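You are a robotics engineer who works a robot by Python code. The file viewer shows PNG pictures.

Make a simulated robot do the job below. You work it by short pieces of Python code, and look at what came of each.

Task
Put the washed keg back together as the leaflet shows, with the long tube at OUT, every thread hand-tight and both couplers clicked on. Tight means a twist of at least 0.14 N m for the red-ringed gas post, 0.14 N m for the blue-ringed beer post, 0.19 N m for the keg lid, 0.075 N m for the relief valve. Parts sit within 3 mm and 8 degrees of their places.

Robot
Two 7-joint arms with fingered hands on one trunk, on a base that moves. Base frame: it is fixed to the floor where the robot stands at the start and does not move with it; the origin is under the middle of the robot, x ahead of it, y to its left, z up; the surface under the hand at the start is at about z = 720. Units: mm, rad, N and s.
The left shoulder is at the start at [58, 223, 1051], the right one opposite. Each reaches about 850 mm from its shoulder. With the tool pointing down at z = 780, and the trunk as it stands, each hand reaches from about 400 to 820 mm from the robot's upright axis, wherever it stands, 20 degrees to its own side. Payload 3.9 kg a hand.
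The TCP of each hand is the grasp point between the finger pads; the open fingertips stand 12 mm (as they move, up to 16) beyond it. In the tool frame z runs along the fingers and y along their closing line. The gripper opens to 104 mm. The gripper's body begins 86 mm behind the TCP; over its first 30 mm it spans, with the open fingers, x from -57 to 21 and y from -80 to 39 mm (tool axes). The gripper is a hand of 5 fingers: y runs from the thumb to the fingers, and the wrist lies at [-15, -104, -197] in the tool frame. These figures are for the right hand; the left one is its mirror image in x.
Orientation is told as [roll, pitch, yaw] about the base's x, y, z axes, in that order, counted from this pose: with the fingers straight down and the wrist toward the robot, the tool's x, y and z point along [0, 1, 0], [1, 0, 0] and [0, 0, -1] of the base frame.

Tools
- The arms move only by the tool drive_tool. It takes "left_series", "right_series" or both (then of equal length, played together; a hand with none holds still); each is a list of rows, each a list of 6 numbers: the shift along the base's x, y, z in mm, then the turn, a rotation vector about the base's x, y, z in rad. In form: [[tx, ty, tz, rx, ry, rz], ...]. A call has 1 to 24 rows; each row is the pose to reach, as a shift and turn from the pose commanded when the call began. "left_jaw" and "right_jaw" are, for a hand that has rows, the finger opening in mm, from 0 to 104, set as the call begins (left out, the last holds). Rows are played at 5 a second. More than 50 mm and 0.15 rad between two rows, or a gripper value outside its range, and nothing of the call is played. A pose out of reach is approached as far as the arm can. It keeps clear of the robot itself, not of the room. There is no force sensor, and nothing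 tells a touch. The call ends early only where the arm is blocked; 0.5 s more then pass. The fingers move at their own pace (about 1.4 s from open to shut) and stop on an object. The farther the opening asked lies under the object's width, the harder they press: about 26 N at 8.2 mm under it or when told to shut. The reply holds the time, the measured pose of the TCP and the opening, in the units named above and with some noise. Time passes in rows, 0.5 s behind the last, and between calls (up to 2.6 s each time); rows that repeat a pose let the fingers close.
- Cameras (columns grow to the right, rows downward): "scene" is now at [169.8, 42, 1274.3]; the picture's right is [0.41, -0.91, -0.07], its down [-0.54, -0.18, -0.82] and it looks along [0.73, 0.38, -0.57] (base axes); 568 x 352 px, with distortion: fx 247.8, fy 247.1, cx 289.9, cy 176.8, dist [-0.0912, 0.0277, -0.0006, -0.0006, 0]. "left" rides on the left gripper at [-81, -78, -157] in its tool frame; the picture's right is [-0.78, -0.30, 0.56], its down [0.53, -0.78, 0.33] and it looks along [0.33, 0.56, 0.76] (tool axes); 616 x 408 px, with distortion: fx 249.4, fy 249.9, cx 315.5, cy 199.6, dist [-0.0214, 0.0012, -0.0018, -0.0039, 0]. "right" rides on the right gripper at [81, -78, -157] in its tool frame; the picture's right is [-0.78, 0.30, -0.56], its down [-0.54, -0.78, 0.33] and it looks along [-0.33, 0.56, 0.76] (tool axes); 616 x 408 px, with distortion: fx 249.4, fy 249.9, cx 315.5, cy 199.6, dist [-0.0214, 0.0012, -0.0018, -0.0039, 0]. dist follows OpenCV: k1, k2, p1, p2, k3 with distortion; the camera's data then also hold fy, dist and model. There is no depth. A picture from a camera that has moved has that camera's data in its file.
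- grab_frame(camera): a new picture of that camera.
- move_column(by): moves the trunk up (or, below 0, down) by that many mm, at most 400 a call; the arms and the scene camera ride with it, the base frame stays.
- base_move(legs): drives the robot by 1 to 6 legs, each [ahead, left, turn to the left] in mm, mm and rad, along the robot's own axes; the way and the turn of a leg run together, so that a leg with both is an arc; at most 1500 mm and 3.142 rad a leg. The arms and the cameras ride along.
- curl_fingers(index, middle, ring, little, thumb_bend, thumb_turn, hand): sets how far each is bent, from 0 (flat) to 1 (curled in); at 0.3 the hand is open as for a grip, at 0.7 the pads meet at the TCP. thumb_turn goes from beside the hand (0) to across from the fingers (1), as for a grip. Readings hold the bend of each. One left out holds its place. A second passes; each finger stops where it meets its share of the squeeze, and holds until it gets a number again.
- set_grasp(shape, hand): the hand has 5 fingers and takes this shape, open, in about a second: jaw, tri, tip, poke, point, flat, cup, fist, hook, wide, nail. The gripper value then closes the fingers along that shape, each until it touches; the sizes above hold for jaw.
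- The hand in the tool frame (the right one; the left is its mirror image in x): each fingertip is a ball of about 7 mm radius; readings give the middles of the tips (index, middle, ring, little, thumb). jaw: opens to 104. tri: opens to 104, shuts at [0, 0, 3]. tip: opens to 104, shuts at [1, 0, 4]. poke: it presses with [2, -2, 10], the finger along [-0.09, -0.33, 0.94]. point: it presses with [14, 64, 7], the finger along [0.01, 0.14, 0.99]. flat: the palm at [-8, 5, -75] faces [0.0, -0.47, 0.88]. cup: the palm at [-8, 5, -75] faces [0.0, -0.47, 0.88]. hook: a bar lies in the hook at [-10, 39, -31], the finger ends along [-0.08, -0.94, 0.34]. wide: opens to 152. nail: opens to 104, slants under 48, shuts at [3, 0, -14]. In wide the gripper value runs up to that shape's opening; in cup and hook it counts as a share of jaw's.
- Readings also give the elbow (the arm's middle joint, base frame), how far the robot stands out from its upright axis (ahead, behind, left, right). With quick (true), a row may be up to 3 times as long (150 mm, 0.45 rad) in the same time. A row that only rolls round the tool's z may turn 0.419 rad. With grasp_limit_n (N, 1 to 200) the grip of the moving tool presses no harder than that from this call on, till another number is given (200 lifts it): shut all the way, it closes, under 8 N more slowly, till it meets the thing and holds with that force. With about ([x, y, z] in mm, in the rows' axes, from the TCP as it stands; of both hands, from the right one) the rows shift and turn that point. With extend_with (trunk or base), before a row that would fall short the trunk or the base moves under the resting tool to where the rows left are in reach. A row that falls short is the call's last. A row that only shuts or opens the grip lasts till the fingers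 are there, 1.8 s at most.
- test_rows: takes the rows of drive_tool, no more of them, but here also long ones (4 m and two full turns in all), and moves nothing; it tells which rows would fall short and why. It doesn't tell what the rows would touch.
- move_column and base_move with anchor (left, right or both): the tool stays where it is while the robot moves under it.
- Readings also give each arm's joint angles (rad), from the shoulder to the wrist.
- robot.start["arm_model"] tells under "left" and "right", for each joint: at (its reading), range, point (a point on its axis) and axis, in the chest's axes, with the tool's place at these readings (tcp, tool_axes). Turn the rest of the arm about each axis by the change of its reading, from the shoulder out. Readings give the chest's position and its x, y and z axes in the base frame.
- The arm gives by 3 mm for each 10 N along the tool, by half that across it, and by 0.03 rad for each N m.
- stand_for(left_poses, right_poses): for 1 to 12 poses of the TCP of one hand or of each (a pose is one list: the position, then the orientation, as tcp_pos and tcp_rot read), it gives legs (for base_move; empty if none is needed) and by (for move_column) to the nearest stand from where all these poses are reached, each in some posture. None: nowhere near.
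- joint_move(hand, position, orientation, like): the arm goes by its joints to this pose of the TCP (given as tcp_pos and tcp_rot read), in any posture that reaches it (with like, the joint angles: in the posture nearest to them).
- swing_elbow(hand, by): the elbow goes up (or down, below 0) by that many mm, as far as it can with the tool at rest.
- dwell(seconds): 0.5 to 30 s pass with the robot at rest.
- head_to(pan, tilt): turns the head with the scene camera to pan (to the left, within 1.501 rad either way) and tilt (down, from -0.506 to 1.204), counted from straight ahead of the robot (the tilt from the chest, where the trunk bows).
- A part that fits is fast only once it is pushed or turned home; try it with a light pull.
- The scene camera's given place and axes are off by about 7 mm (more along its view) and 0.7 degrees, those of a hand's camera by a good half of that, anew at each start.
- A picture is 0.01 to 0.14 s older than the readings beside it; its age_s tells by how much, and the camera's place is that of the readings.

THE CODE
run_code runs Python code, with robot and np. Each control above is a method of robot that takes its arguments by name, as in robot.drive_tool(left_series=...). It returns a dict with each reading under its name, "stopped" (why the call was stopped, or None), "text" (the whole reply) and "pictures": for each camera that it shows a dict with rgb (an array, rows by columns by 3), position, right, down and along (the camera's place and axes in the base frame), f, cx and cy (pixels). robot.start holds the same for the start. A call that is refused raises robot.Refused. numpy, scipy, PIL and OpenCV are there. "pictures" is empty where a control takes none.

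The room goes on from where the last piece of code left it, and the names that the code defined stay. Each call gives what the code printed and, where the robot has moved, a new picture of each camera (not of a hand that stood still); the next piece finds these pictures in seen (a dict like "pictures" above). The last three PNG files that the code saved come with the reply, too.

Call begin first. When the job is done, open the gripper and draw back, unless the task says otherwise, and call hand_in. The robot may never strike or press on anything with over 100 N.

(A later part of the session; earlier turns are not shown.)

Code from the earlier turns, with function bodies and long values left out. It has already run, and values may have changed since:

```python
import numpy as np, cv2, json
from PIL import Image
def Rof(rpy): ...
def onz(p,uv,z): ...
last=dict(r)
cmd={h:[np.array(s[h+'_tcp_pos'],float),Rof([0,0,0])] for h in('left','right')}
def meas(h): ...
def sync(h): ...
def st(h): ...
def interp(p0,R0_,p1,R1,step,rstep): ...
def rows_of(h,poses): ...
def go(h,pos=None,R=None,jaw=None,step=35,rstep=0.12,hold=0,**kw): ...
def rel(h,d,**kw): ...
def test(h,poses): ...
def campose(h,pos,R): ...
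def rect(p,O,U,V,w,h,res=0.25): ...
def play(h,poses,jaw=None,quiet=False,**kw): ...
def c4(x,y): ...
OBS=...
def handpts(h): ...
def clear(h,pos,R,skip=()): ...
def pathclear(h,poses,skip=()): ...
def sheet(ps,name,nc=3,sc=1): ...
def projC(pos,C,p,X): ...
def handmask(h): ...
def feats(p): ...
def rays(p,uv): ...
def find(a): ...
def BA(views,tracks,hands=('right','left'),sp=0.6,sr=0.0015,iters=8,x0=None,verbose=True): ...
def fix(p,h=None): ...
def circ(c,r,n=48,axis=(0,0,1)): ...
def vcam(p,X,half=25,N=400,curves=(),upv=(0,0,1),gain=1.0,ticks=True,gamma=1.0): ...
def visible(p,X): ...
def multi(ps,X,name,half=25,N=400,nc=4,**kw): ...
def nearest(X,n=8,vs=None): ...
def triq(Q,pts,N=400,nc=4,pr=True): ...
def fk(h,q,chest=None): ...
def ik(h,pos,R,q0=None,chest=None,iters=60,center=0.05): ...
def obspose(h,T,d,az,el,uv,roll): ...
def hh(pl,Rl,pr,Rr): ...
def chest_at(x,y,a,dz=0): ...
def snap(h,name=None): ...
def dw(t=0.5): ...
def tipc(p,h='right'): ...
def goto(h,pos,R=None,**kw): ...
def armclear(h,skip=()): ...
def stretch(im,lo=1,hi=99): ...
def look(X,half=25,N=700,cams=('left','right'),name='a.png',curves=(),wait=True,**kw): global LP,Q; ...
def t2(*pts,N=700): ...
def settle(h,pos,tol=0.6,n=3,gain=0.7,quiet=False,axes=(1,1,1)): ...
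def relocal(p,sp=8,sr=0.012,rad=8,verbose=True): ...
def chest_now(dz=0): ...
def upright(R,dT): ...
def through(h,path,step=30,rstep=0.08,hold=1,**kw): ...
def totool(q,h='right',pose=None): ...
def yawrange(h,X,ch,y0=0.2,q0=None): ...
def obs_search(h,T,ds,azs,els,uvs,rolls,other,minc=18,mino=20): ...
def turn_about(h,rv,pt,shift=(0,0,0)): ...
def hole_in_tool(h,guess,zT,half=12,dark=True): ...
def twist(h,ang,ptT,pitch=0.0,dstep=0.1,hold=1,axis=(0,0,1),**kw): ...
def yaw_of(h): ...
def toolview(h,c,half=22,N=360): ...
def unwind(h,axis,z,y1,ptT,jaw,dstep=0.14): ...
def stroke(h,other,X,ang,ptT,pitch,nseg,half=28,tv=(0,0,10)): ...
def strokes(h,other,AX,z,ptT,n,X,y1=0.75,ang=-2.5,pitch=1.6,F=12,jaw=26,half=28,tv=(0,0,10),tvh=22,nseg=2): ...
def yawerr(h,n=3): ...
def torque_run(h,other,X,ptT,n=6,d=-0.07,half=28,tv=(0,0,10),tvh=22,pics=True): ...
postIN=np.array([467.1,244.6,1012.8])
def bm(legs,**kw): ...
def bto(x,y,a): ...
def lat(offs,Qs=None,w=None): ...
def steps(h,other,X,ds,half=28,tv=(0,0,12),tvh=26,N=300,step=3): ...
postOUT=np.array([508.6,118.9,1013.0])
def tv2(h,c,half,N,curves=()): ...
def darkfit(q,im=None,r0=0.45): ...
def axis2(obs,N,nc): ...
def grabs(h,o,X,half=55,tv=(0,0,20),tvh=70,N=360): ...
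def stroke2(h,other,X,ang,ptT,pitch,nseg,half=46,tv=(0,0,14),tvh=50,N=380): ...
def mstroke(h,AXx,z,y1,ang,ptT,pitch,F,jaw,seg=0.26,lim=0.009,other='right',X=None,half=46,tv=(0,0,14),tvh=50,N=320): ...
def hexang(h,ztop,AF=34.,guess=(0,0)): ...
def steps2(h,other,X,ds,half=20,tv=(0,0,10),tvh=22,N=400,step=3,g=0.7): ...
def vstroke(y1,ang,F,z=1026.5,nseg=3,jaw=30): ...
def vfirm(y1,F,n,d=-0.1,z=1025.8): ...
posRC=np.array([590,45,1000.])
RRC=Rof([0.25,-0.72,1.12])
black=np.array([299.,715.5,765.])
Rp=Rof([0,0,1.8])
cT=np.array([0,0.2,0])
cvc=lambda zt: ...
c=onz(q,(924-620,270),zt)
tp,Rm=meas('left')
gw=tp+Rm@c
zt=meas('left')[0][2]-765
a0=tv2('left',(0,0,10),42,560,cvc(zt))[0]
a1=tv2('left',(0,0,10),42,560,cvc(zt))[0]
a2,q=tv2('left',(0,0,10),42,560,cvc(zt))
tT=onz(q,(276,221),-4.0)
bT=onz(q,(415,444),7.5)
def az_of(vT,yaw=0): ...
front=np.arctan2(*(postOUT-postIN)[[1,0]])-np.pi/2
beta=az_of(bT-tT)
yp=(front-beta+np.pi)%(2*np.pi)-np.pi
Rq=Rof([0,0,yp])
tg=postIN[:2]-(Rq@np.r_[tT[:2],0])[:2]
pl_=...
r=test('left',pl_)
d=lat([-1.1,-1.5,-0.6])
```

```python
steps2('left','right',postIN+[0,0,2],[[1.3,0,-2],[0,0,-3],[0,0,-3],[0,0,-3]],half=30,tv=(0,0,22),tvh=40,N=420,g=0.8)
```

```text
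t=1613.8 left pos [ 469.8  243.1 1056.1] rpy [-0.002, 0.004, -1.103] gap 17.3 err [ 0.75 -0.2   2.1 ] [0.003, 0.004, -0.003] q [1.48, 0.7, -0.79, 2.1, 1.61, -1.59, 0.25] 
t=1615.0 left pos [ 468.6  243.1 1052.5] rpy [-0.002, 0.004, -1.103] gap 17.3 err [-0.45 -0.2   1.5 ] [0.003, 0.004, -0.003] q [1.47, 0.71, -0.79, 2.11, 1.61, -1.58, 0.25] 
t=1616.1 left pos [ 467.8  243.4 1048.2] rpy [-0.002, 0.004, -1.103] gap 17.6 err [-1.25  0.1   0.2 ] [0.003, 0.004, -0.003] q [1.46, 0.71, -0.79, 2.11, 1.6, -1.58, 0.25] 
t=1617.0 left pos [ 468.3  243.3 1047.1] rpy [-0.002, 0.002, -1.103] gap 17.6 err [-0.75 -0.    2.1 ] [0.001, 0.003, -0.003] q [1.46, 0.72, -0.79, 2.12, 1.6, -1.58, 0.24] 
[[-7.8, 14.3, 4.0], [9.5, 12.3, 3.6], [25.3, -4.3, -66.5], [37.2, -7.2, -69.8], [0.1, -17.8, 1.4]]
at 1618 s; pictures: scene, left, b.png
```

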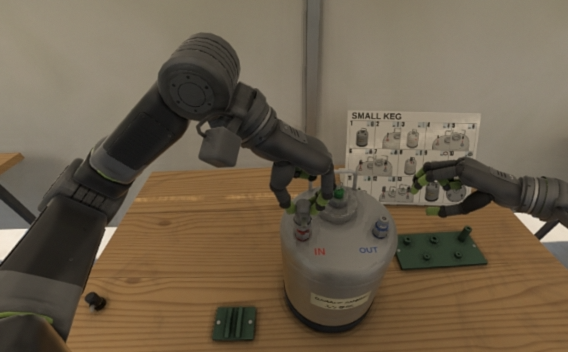

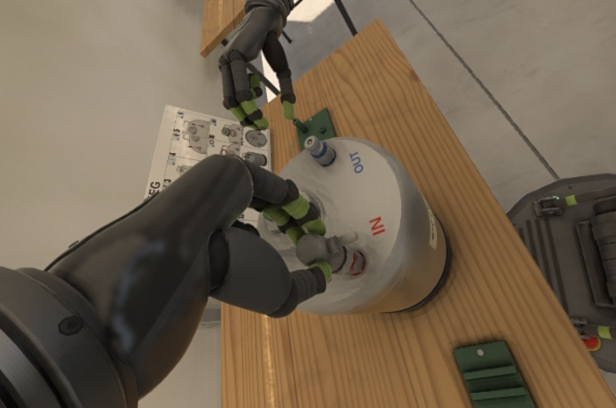

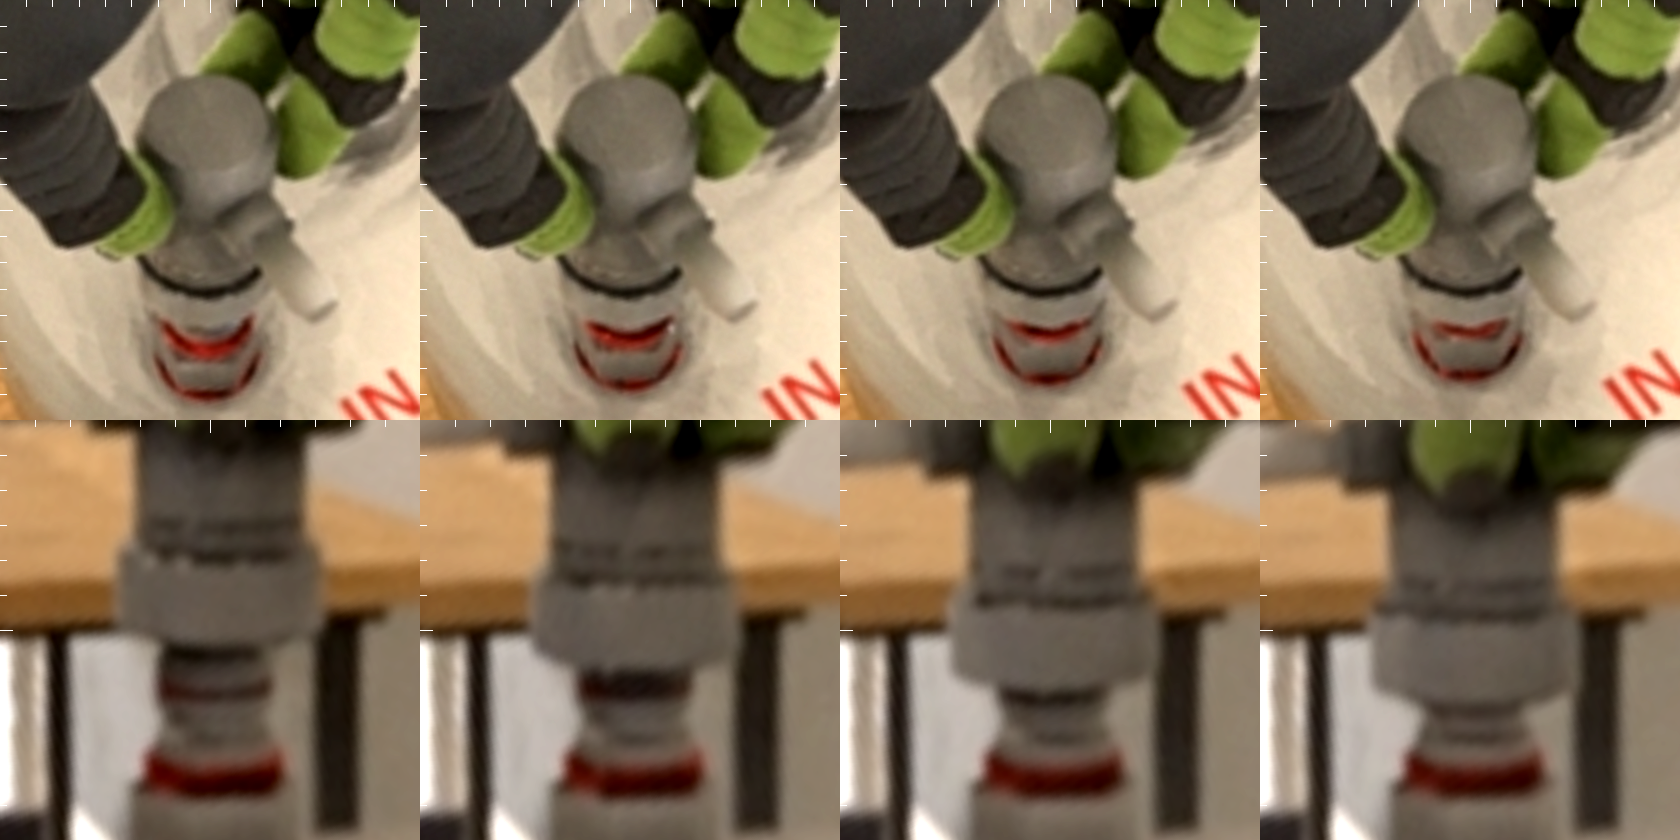

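```python
go('left',jaw=0,hold=3,grasp_limit_n=20)
steps2('left','right',postIN+[0,0,2],[None,[-0.5,0,-3],[0,0,-3],[0,0,-3]],half=30,tv=(0,0,22),tvh=40,N=420,g=0.8)
```

```text
t=1618.4 left pos [ 468.4  243.3 1047. ] rpy [-0.002, 0.002, -1.103] gap 16.1 err [-0.65 -0.    2.  ] [0.001, 0.003, -0.003] q [1.46, 0.72, -0.79, 2.12, 1.6, -1.57, 0.24] 
t=1619.3 left pos [ 467.7  242.3 1044.4] rpy [0.0, 0.002, -1.103] gap 15.7 err [-0.85 -1.    2.4 ] [0.002, 0.001, -0.003] q [1.45, 0.72, -0.79, 2.13, 1.59, -1.57, 0.25] 
t=1620.3 left pos [ 467.9  244.3 1040.2] rpy [-0.002, 0.002, -1.103] gap 16.0 err [-0.65  1.    1.2 ] [0.001, 0.003, -0.003] q [1.44, 0.72, -0.79, 2.13, 1.59, -1.56, 0.24] 
t=1621.4 left pos [ 468.9  243.5 1037.8] rpy [0.0, 0.002, -1.103] gap 16.1 err [0.35 0.2  1.8 ] [0.002, 0.001, -0.003] q [1.43, 0.72, -0.8, 2.13, 1.58, -1.56, 0.24] 
[[-8.1, 13.0, 4.6], [7.7, 12.8, 4.0], [25.3, -4.3, -66.5], [37.2, -7.2, -69.8], [-1.3, -17.8, 2.3]]
at 1622 s; pictures: scene, left, b.png
```

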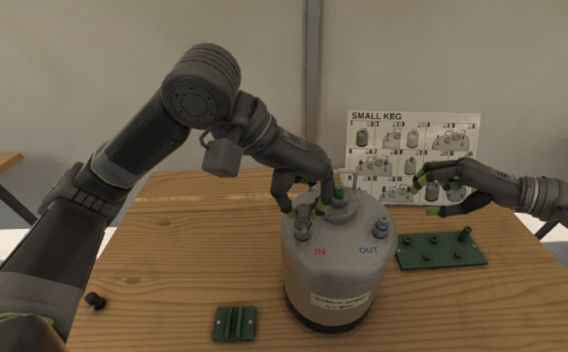

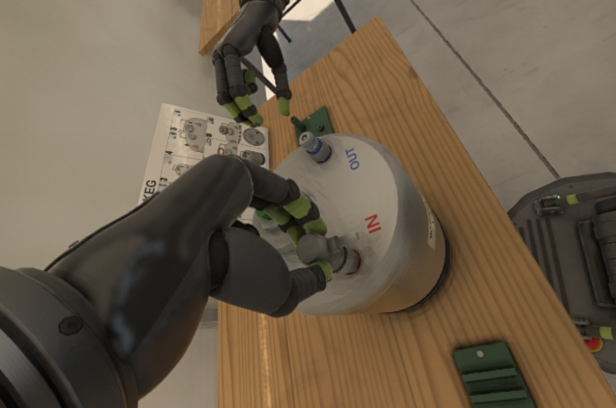

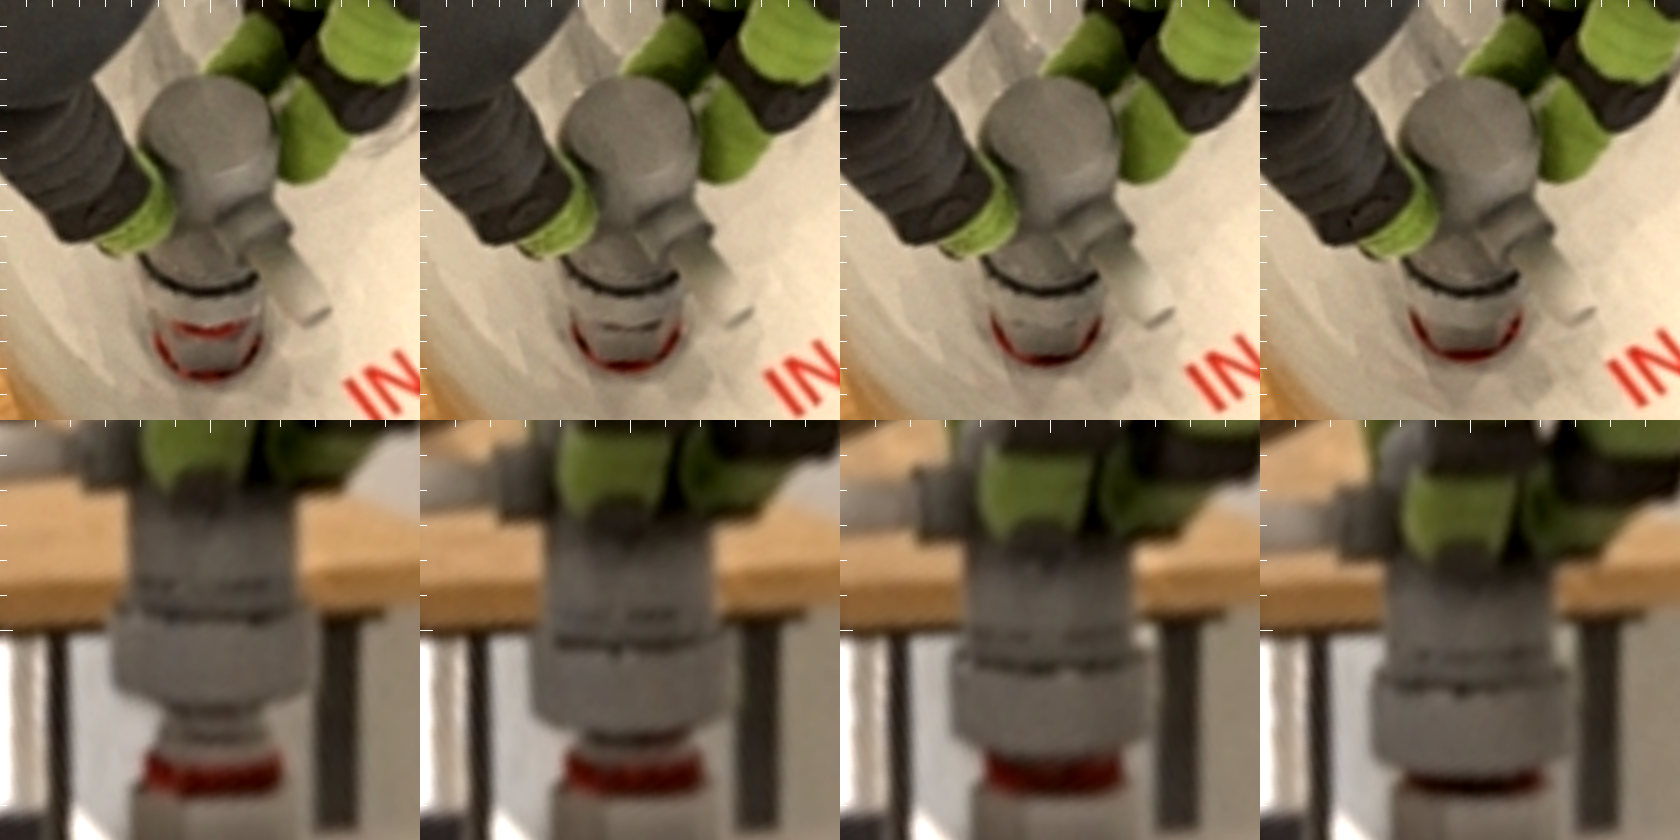

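```python
steps2('left','right',postIN+[0,0,-5],[[0,0,-2.5],[0,0,-2.5],[0,0,-2.5]],half=30,tv=(0,0,22),tvh=40,N=480,g=0.8)
```

```text
t=1622.3 left pos [ 469.2  243.8 1037.2] rpy [-0.001, -0.001, -1.104] gap 16.4 err [0.65 0.5  3.7 ] [-0.001, 0.0, -0.004] q [1.43, 0.72, -0.8, 2.13, 1.58, -1.56, 0.24] 
t=1623.6 left pos [ 468.5  243.1 1036.4] rpy [0.001, -0.004, -1.103] gap 16.3 err [-0.05 -0.2   5.4 ] [-0.003, -0.003, -0.003] q [1.43, 0.73, -0.8, 2.14, 1.58, -1.56, 0.24] 
t=1624.7 left pos [ 468.5  243.1 1036.1] rpy [0.0, -0.006, -1.103] gap 16.5 err [-0.05 -0.2   7.6 ] [-0.005, -0.003, -0.003] q [1.43, 0.73, -0.8, 2.13, 1.58, -1.55, 0.24] 
[[-7.3, 13.1, 3.8], [9.5, 13.3, 3.8], [25.3, -4.3, -66.5], [37.2, -7.2, -69.8], [-1.3, -17.6, 2.2]]
at 1625 s; pictures: scene, b.png
```

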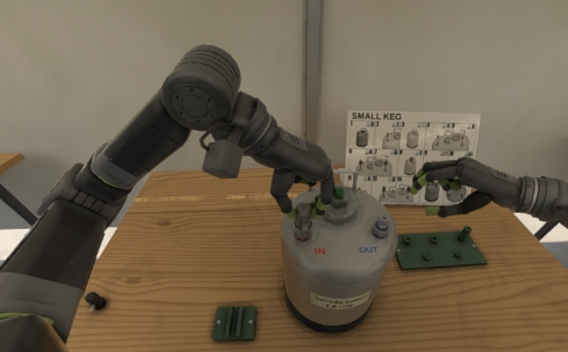

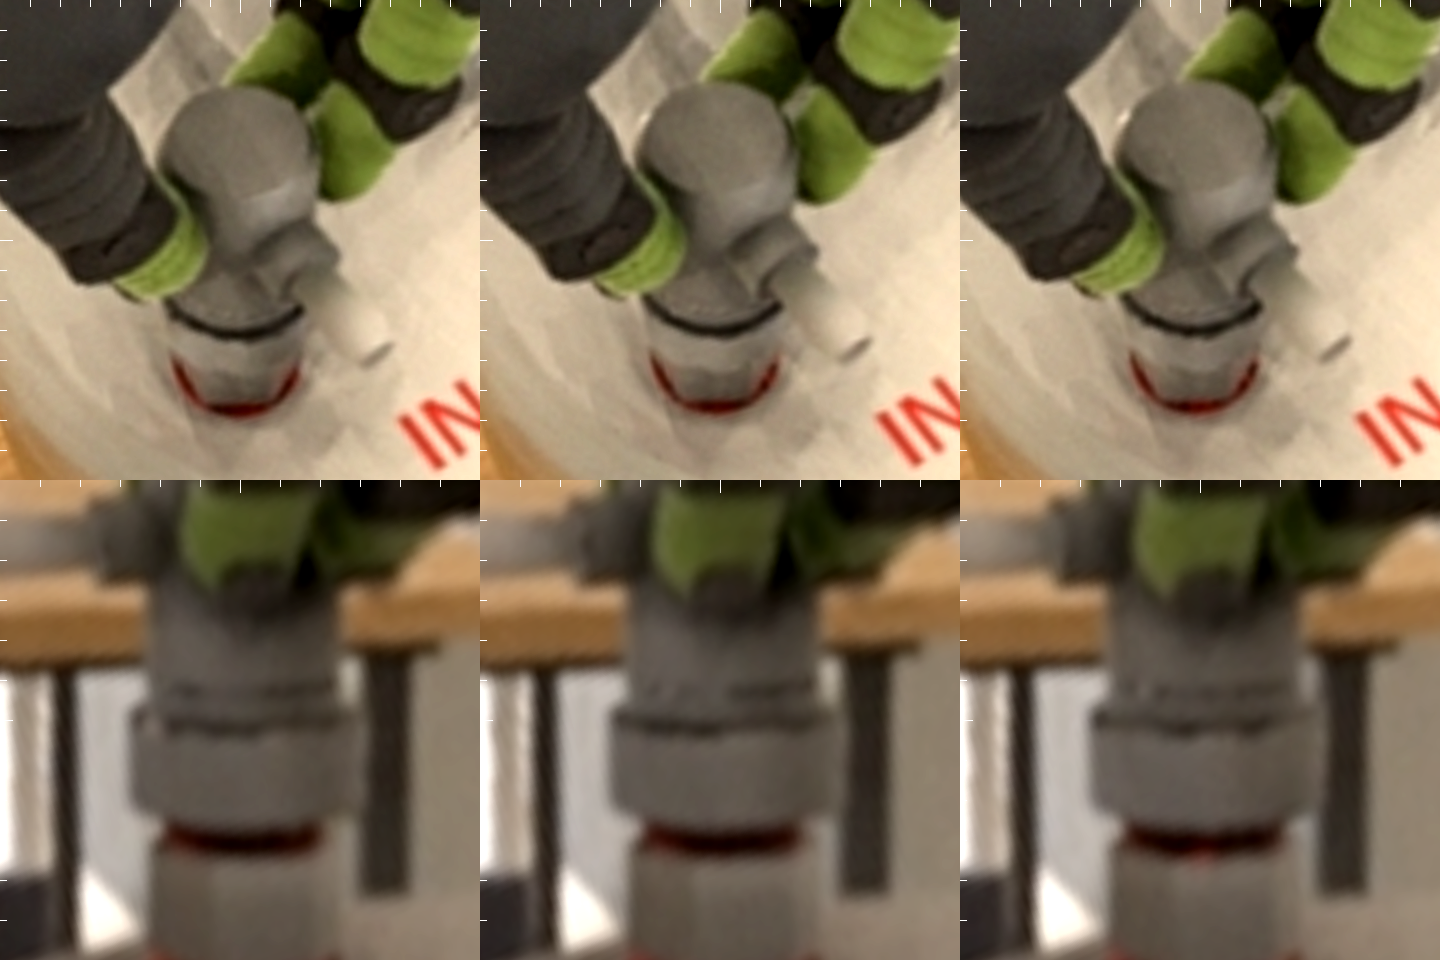

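```python
steps2('left','right',postIN+[0,0,-5],[[0,0,6.5],[0,0,2.5],[0,0,2.0]],half=30,tv=(0,0,22),tvh=40,N=480,g=0.8)
```

```text
t=1626.1 left pos [ 468.6  243.3 1036.9] rpy [-0.001, -0.003, -1.101] gap 15.9 err [ 0.05 -0.    1.9 ] [-0.003, -0.0, -0.001] q [1.43, 0.72, -0.8, 2.13, 1.58, -1.56, 0.24] 
t=1627.2 left pos [ 468.2  243.2 1037.6] rpy [-0.002, 0.004, -1.102] gap 15.8 err [-0.35 -0.1   0.1 ] [0.003, 0.004, -0.002] q [1.44, 0.72, -0.8, 2.13, 1.58, -1.56, 0.24] 
t=1628.2 left pos [ 468.2  243.4 1038. ] rpy [-0.002, 0.004, -1.102] gap 15.8 err [-0.35  0.1  -1.5 ] [0.003, 0.004, -0.002] q [1.44, 0.72, -0.79, 2.13, 1.58, -1.56, 0.24] 
[[-8.2, 13.6, 4.1], [9.7, 11.7, 4.3], [25.3, -4.3, -66.5], [37.2, -7.2, -69.8], [-1.3, -17.6, 2.2]]
at 1629 s; pictures: scene, b.png
```

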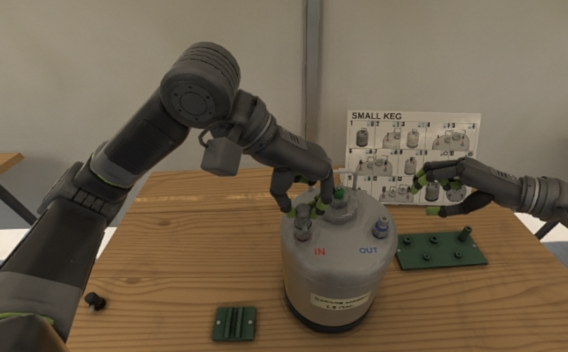

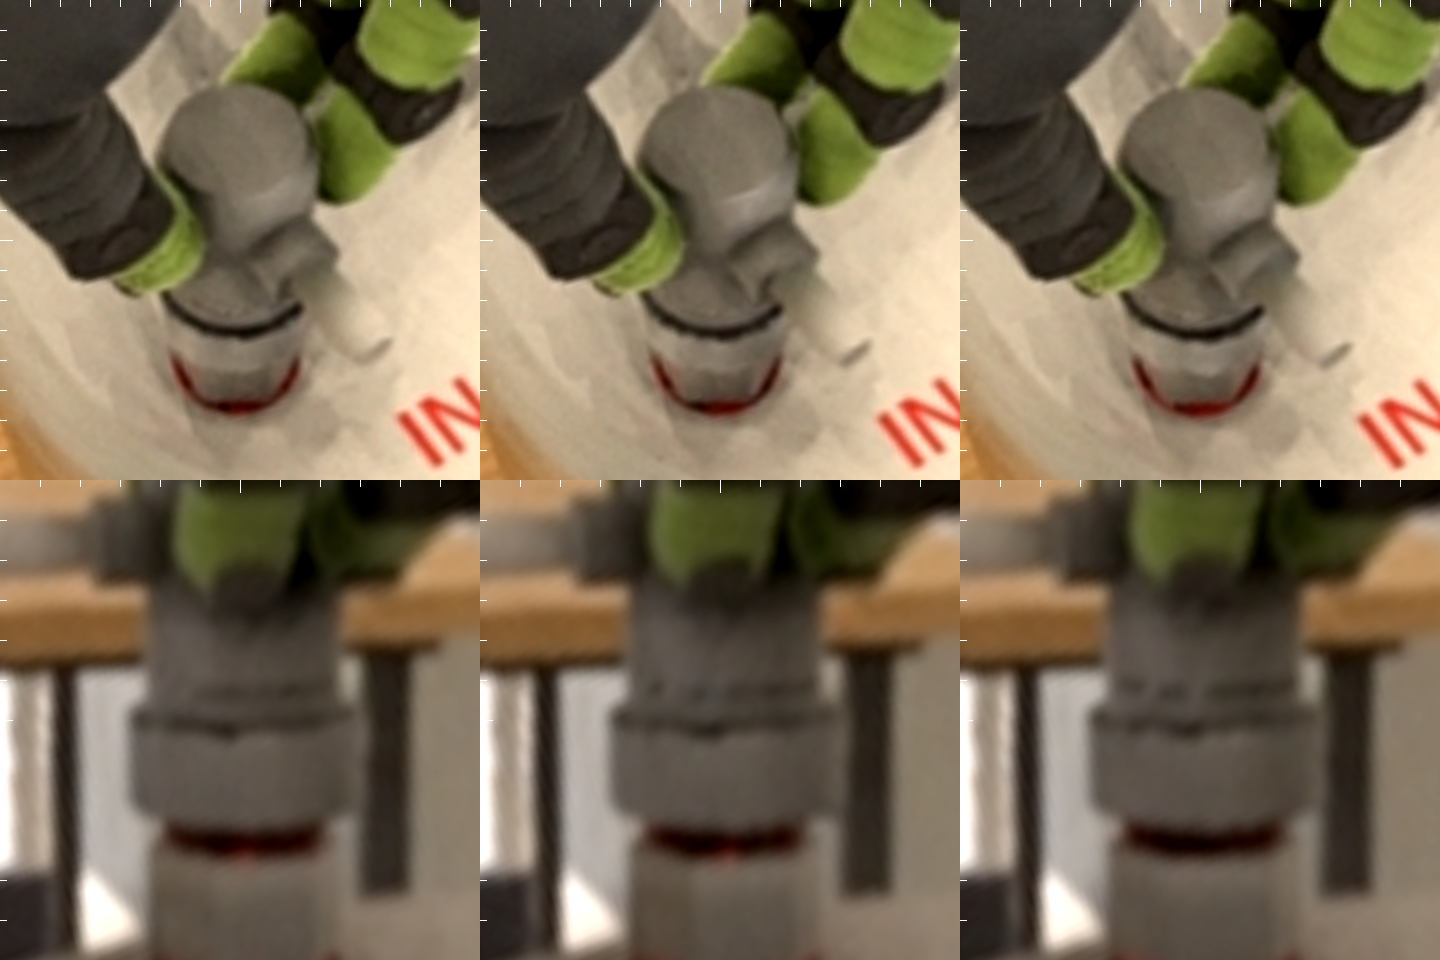

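```python
rel('left',[0,0,-2.5],hold=1); go('left',jaw=40,hold=4,grasp_limit_n=12); rel('left',[0,0,35],step=10,hold=1)
ctop=np.r_[postIN[:2],1040.5]; fdir=np.array([np.cos(front),np.sin(front),0])
look(ctop-[0,0,10],45,620,cams=('left','right','scene'),gamma=0.8,curves=[np.array([ctop-[0,0,11.5],ctop-[0,0,11.5]+fdir*35]),circ(ctop,11)])
```

```text
t=1629.9 left pos [ 467.6  244.1 1037.7] rpy [0.0, 0.0, -1.102] gap 15.5 err [-0.95  0.8   0.7 ] [0.0, 0.0, -0.002] q [1.43, 0.72, -0.79, 2.13, 1.58, -1.56, 0.24] 
t=1632.1 left pos [ 469.   242.9 1037.5] rpy [0.0, 0.005, -1.102] gap 40.4 err [ 0.45 -0.4   0.5 ] [0.004, 0.002, -0.002] q [1.43, 0.72, -0.8, 2.13, 1.58, -1.56, 0.24] 
t=1633.4 left pos [ 468.1  244.4 1071.6] rpy [0.0, 0.005, -1.102] gap 40.4 err [-0.45  1.1  -0.4 ] [0.004, 0.002, -0.002] q [1.52, 0.69, -0.77, 2.08, 1.64, -1.62, 0.26]
at 1634 s; pictures: scene, left, a.png
```

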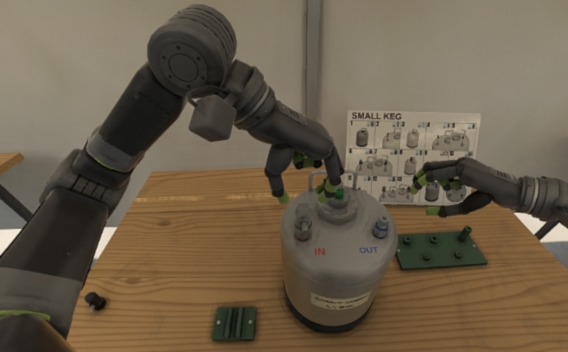

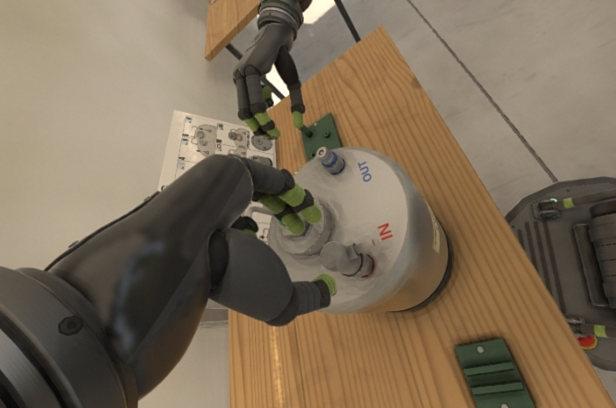

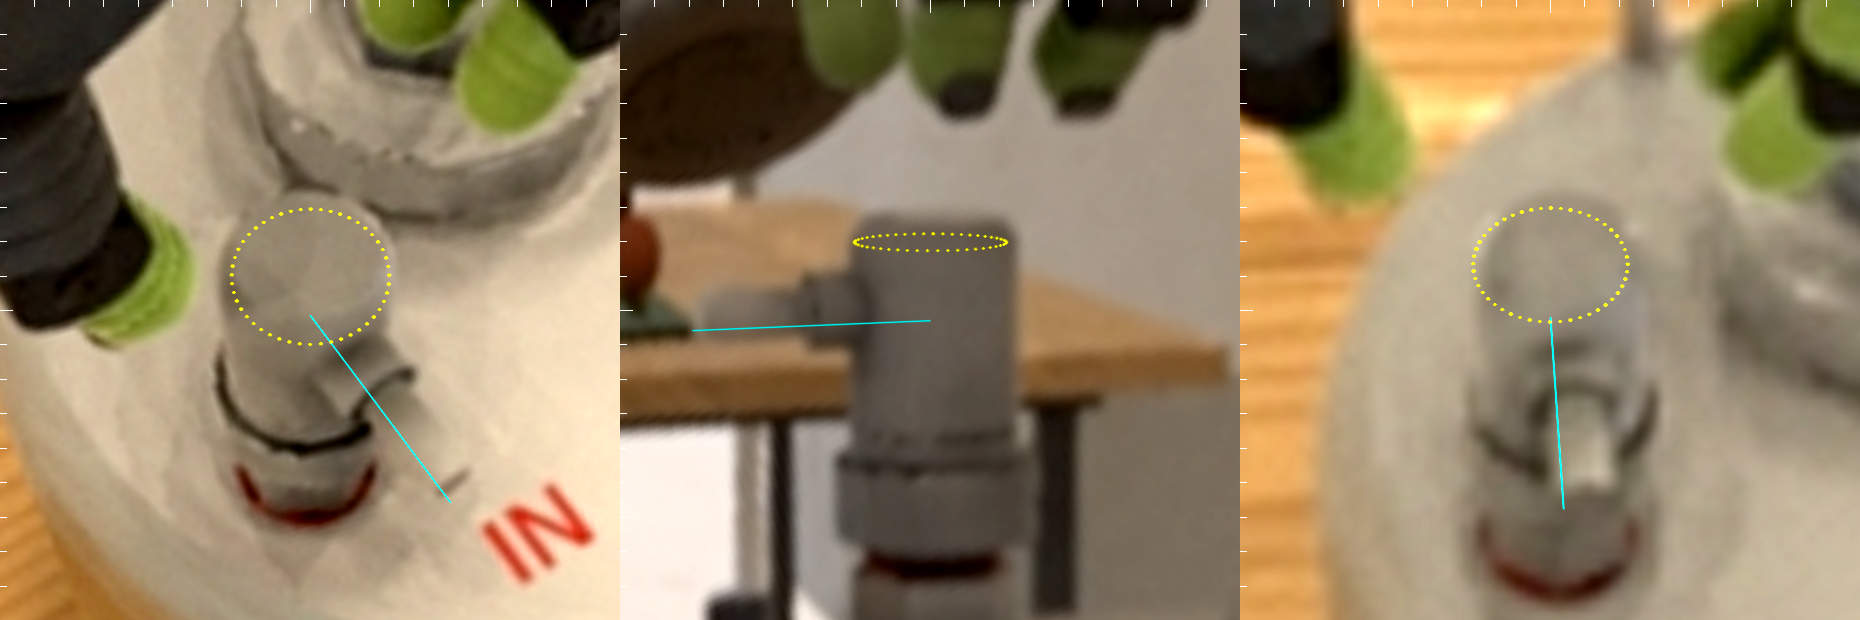

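```python
OBS['postIN']=(467.1,244.6,15,1044); OBS['barbIN']=(440,236,10,1038)
posRC2=posRC+[12,-38,8]; go('right',posRC2,RRC)
Rk=Rof([0,0,-0.45]); tg=black[:2]-(Rk@cT)[:2]
pl_=[([468,260,1100],Rq),([440,480,1080],[0,0,-0.6]),([340,690,930],Rk),(np.r_[tg,850],Rk),(np.r_[tg,795],Rk)]
print(pathclear('left',pl_)); r=test('left',pl_+[(np.r_[tg,758],Rk)])
if 'every row' in r['text']:
    through('left',pl_,jaw=42); settle('left',np.r_[tg,795]); dw()
    zt=meas('left')[0][2]-766; a0,q=tv2('left',(0,0,zt+10),45,700,cvc(zt)); 
    sheet([a0,stretch(vcam(snap('scene'),black-[0,0,15],45,700,gamma=0.6)[0])],'a.png',2); print(zt)
```

```text
t=1635.1 right pos [ 602.2    6.6 1006.9] rpy [0.248, -0.721, 1.122] gap 37.1 err [ 0.2 -0.4 -1.1] [0.0, -0.002, 0.001] q [1.25, 0.99, -1.05, 1.6, 2.52, -0.87, -1.0] 
[(28.4, 'valveon'), (39.6, 'postIN'), (151.0, 'black'), (73.5, 'black'), (24.5, 'black')]
every row is in reach
left fingertips at the last pose, as now bent (base frame): [[319.0, 696.0, 755.0], [327.0, 712.0, 755.0], [303.0, 741.0, 814.0], [308.0, 753.0, 821.0], [273.0, 728.0, 756.0]]
t=1642.0 left pos [296.7 716.3 798.2] rpy [-0.004, -0.001, -0.457] gap 41.8 err [-2.12  0.71  3.2 ] [-0.004, 0.001, -0.007] q [1.49, 2.14, -1.86, 1.8, 2.25, -0.77, -1.23] 
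settled left [300.6 715.5 795.3] res [ 1.78 -0.09  0.3 ] [-0.004, 0.001, -0.457]
29.200000000000045
at 1644 s; pictures: scene, right, left, a.png
```

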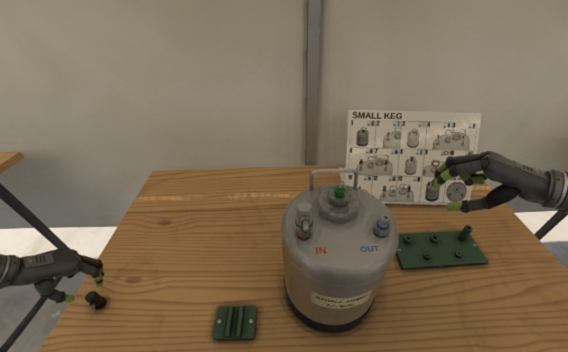

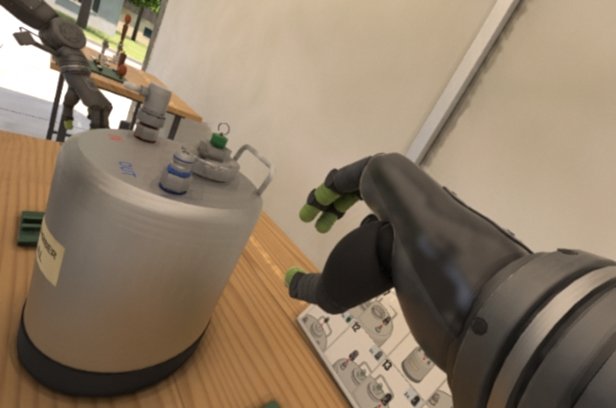

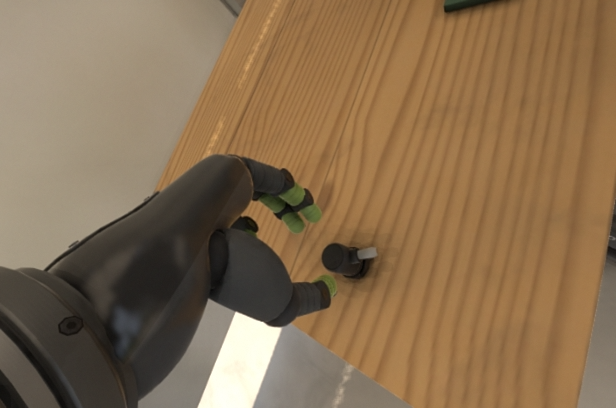

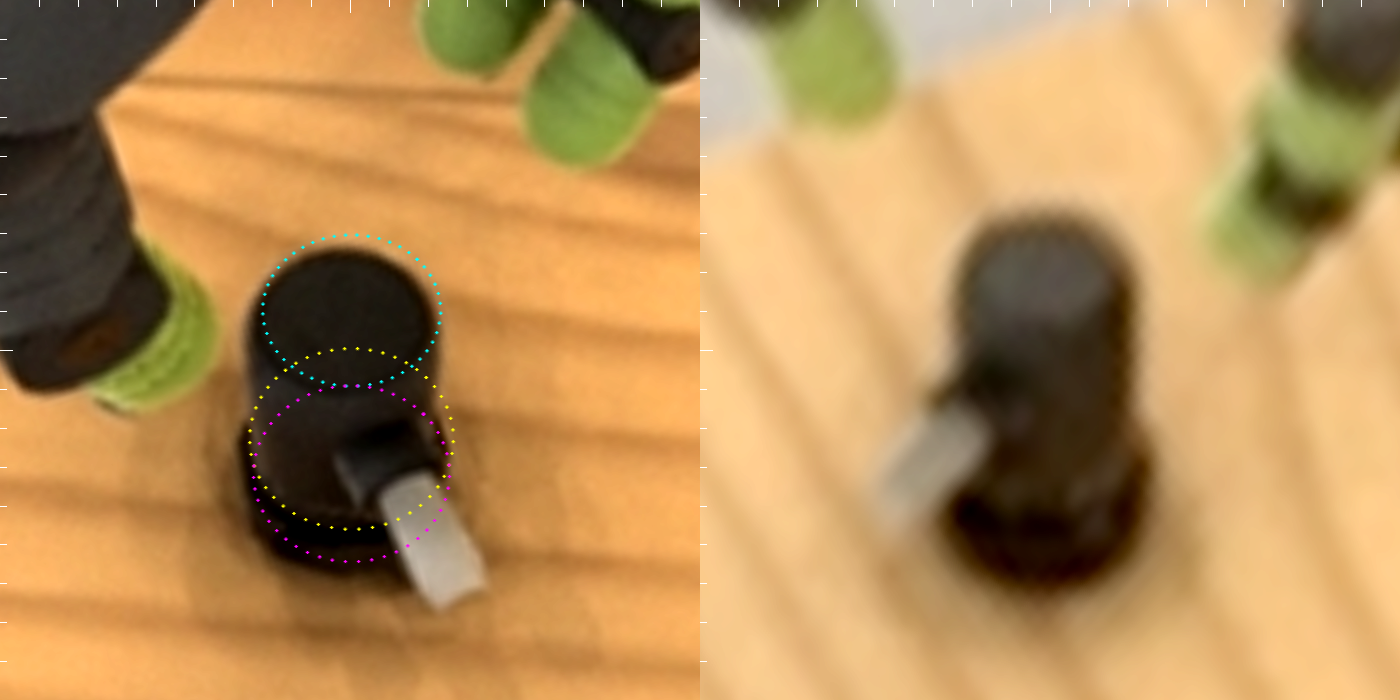

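```python
c=onz(q,(344,324),zt); print(c); tp,Rm=meas('left'); kw=tp+Rm@c; tg=kw[:2]-(Rk@cT)[:2]; print(kw)
goto('left',np.r_[tg,776],Rk,step=8,hold=2); dw()
zt=meas('left')[0][2]-766; a0,q=tv2('left',(0,0,zt+10),42,620,cvc(zt)); Image.fromarray(a0).save('a.png'); print(zt)
```

```text
[-1.14 -1.99 29.2 ]
[298.23 715.37 766.01]
t=1645.1 left pos [298.  714.3 775.7] rpy [0.005, 0.0, -0.448] gap 41.8 err [-0.14 -0.2   1.23] [0.001, 0.0, -0.005] q [1.52, 2.12, -1.94, 1.79, 2.25, -0.7, -1.25] 
10.600000000000023
at 1646 s; pictures: scene, left, a.png
```

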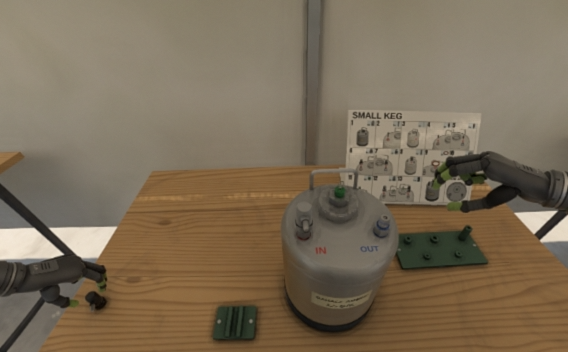

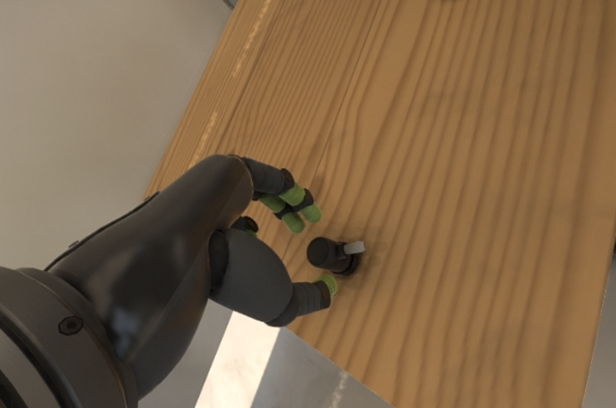

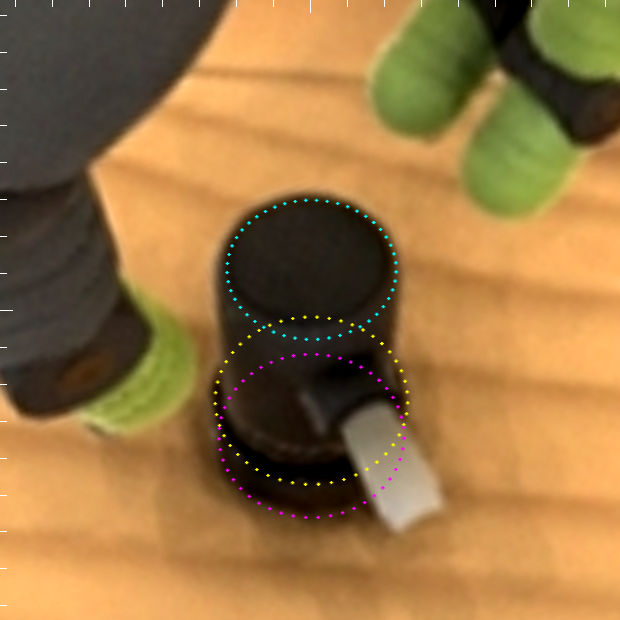

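```python
rel('left',[0.2,0.3,-15],step=6,hold=2); dw()
zt=meas('left')[0][2]-766; a0=tv2('left',(0,0,10),42,560,cvc(zt))[0]
go('left',jaw=0,hold=8,grasp_limit_n=14); dw(); print(last['left_fingertips']); a1=tv2('left',(0,0,10),42,560,cvc(zt))[0]
rel('left',[0,0,15],step=5,hold=1); dw(); a2,q=tv2('left',(0,0,10),42,560,cvc(zt)); sheet([a0,a1,a2],'a.png',3); ztk=zt; print(zt)
```

```text
t=1646.7 left pos [298.5 716.7 760.9] rpy [0.005, -0.001, -0.451] gap 41.8 err [0.16 1.9  1.43] [0.001, -0.0, -0.008] q [1.54, 2.1, -2.0, 1.77, 2.26, -0.68, -1.28] 
t=1650.0 left pos [298.4 716.5 761. ] rpy [0.005, -0.001, -0.451] gap 15.8 err [0.06 1.7  1.53] [0.001, -0.0, -0.008] q [1.54, 2.1, -2.0, 1.77, 2.26, -0.68, -1.28] 
[[-9.1, 13.0, 3.6], [10.0, 12.1, 4.3], [25.1, -5.5, -64.8], [36.8, -5.8, -71.4], [0.2, -19.3, 2.8]]
t=1651.7 left pos [298.6 716.3 776.6] rpy [0.006, 0.001, -0.449] gap 15.8 err [0.26 1.5  2.13] [0.003, 0.001, -0.006] q [1.52, 2.12, -1.94, 1.79, 2.25, -0.71, -1.25] 
-4.899999999999977
at 1652 s; pictures: scene, left, a.png
```

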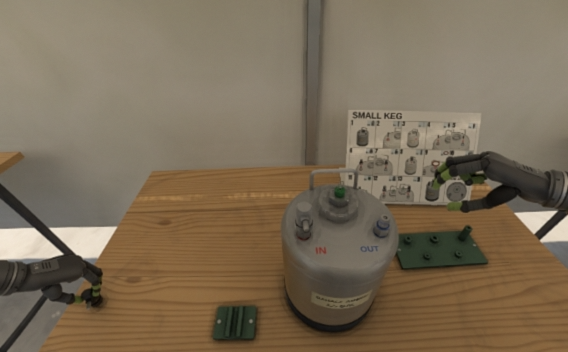

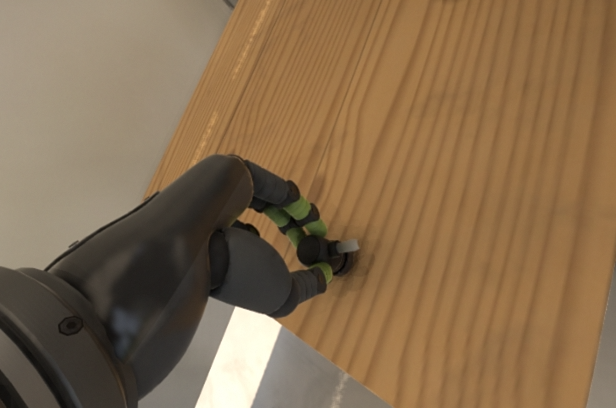

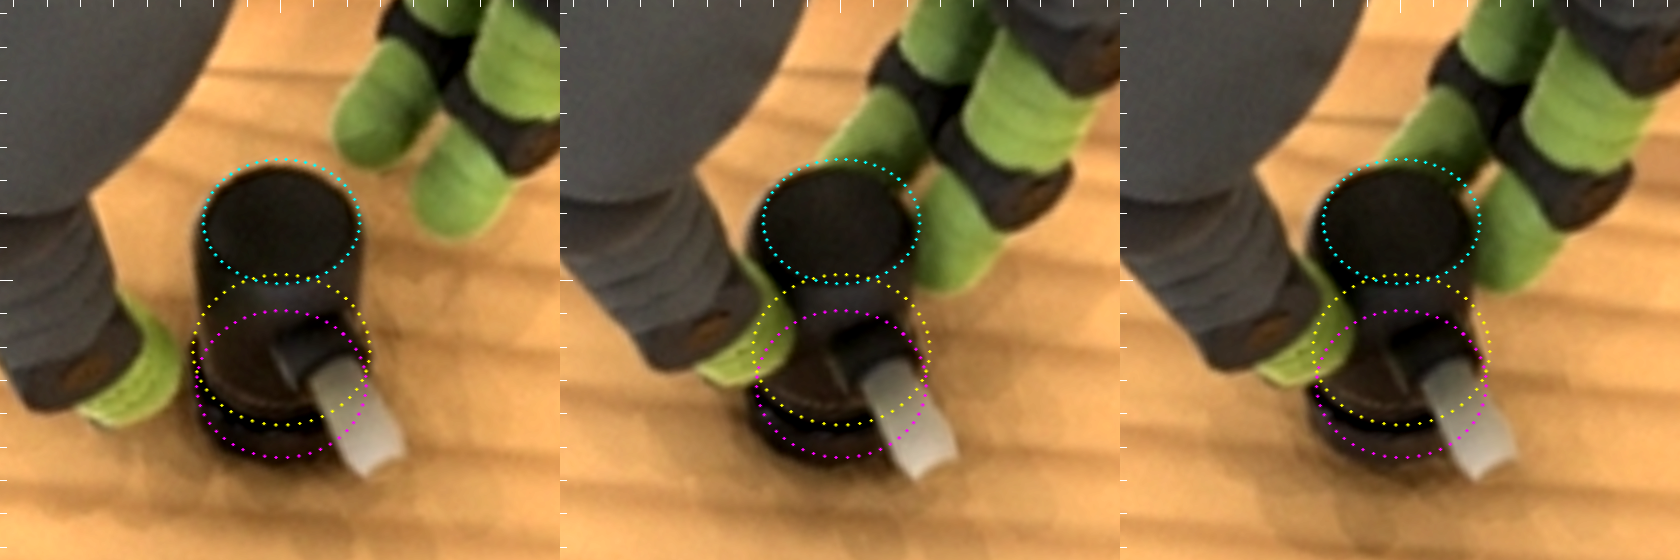

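```python
tT=onz(q,(272,226),-4.9); bT=onz(q,(376,465),6.8); print(tT,bT,np.linalg.norm((bT-tT)[:2]))
beta=az_of(bT-tT); yp=(front-beta+np.pi)%(2*np.pi)-np.pi; print(np.degrees([front,beta,yp]))
Rq=Rof([0,0,yp]); tg=postOUT[:2]-(Rq@np.r_[tT[:2],0])[:2]
pl_=[(np.r_[cmd['left'][0][:2],860],Rk),([340,690,950],Rk),([440,480,1110],[0,0,-0.7]),([470,250,1115],Rq),(np.r_[tg,1115],Rq),(np.r_[tg,1064],Rq)]
print(pathclear('left',pl_,skip=('black',)),hh(np.r_[tg,1030],Rq,*meas('right'))); r=test('left',pl_)
if 'every row' in r['text']:
    through('left',pl_,step=25,rstep=0.08); OBS.pop('black')
    look(postOUT+[0,0,15],45,620,cams=('left','right','scene'),gamma=0.7,curves=[np.array([postOUT-[0,0,30],postOUT+[0,0,70]])]); print(last['left_fingertips'])
```

```text
[-0.08 -1.57 -4.9 ] [-32.8  -11.84   6.8 ] 34.28710120479828
[-161.73 -107.43  -54.3 ]
[(50.1, 'table'), (134.2, 'table'), (167.3, 'keg'), (58.4, 'postIN'), (58.0, 'postIN'), (51.0, 'keg')] 37.07688293157649
every row is in reach
left fingertips at the last pose, as now bent (base frame): [[510.0, 102.0, 1061.0], [524.0, 114.0, 1061.0], [527.0, 137.0, 1130.0], [536.0, 144.0, 1136.0], [498.0, 134.0, 1062.0]]
t=1662.8 left pos [ 508.8  118.4 1066.6] rpy [-0.004, 0.003, -0.95] gap 14.8 err [-0.79  0.73  2.6 ] [0.0, 0.005, -0.002] q [1.64, 0.34, -0.99, 1.86, 1.37, -1.57, 0.51] 
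[[-9.1, 13.0, 3.6], [10.4, 11.8, 3.3], [25.1, -5.5, -64.8], [36.8, -5.8, -71.4], [0.1, -18.4, 2.8]]
at 1663 s; pictures: scene, left, a.png
```

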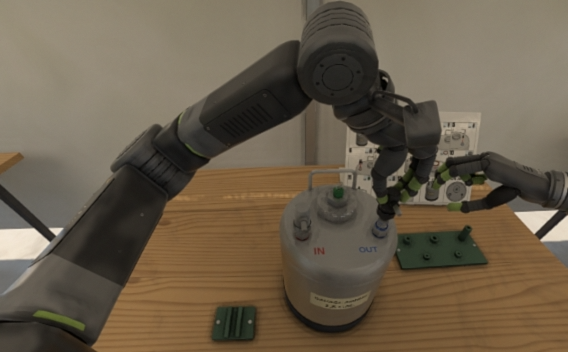

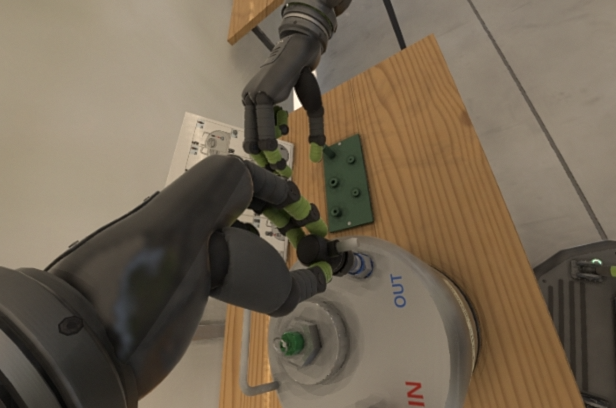

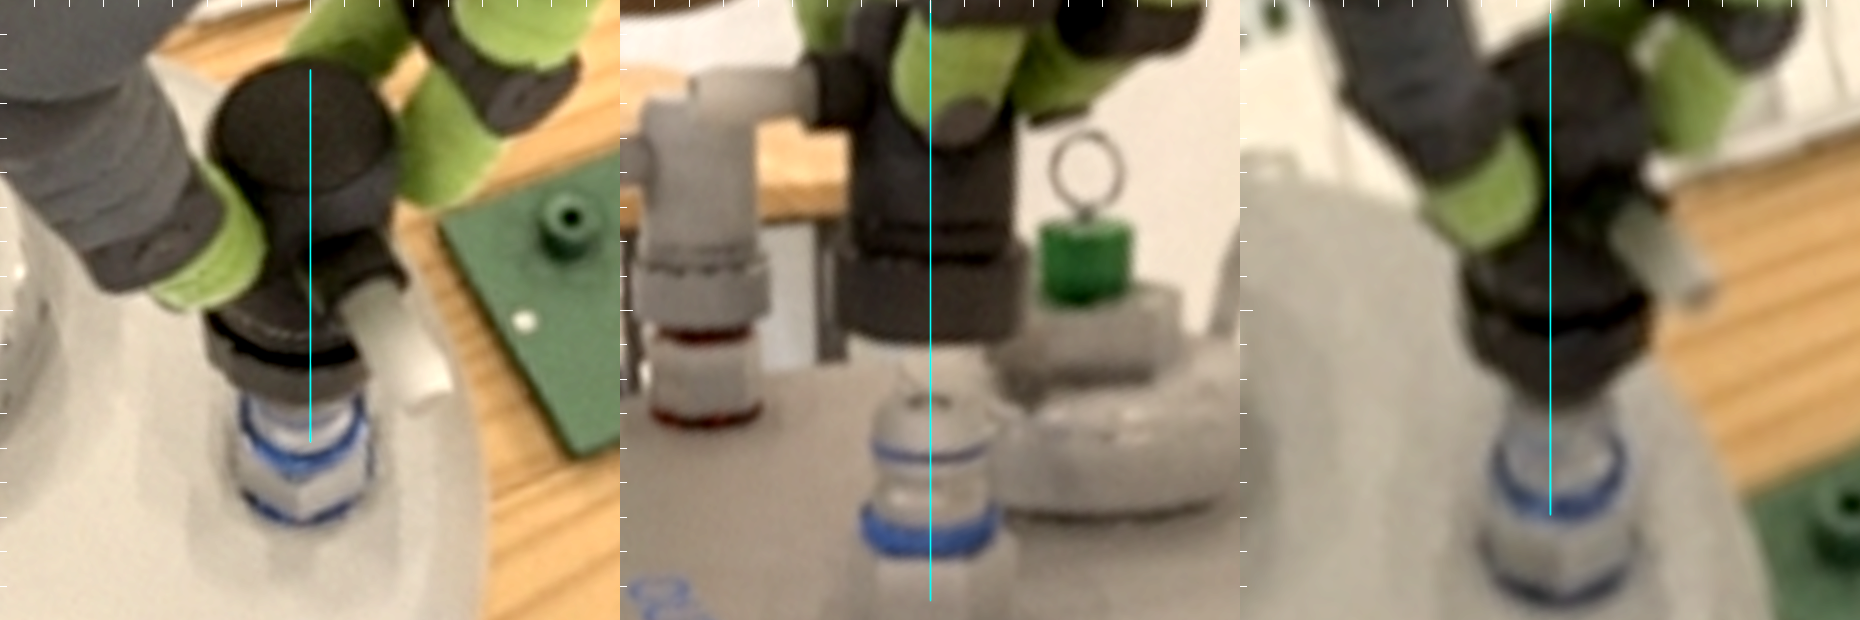

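```python
steps2('left','right',postOUT+[0,0,2],[[-0.2,-0.4,-8],[0,0,-4],[0,0,-4],[0,0,-4]],half=30,tv=(0,0,22),tvh=40,N=420,g=0.7)
```

```text
t=1664.3 left pos [ 509.5  116.9 1057.6] rpy [-0.004, 0.003, -0.95] gap 14.8 err [ 0.11 -0.37  1.6 ] [0.0, 0.005, -0.002] q [1.62, 0.34, -1.0, 1.88, 1.35, -1.56, 0.51] 
t=1665.6 left pos [ 509.6  116.6 1053.5] rpy [-0.004, 0.003, -0.95] gap 14.8 err [ 0.21 -0.67  1.5 ] [0.0, 0.005, -0.002] q [1.61, 0.35, -1.0, 1.88, 1.34, -1.55, 0.51] 
t=1666.8 left pos [ 510.2  119.1 1048.9] rpy [-0.006, 0.003, -0.95] gap 14.7 err [0.81 1.83 0.9 ] [-0.001, 0.007, -0.002] q [1.6, 0.35, -1.01, 1.89, 1.34, -1.55, 0.51] 
t=1668.1 left pos [ 509.1  116.9 1044.2] rpy [-0.004, 0.003, -0.95] gap 14.7 err [-0.29 -0.37  0.2 ] [0.0, 0.005, -0.002] q [1.59, 0.35, -1.01, 1.9, 1.33, -1.54, 0.51] 
[[-9.1, 13.0, 3.6], [8.7, 13.4, 4.7], [25.1, -5.5, -64.8], [36.8, -5.8, -71.4], [0.1, -18.4, 2.8]]
at 1669 s; pictures: scene, left, b.png
```

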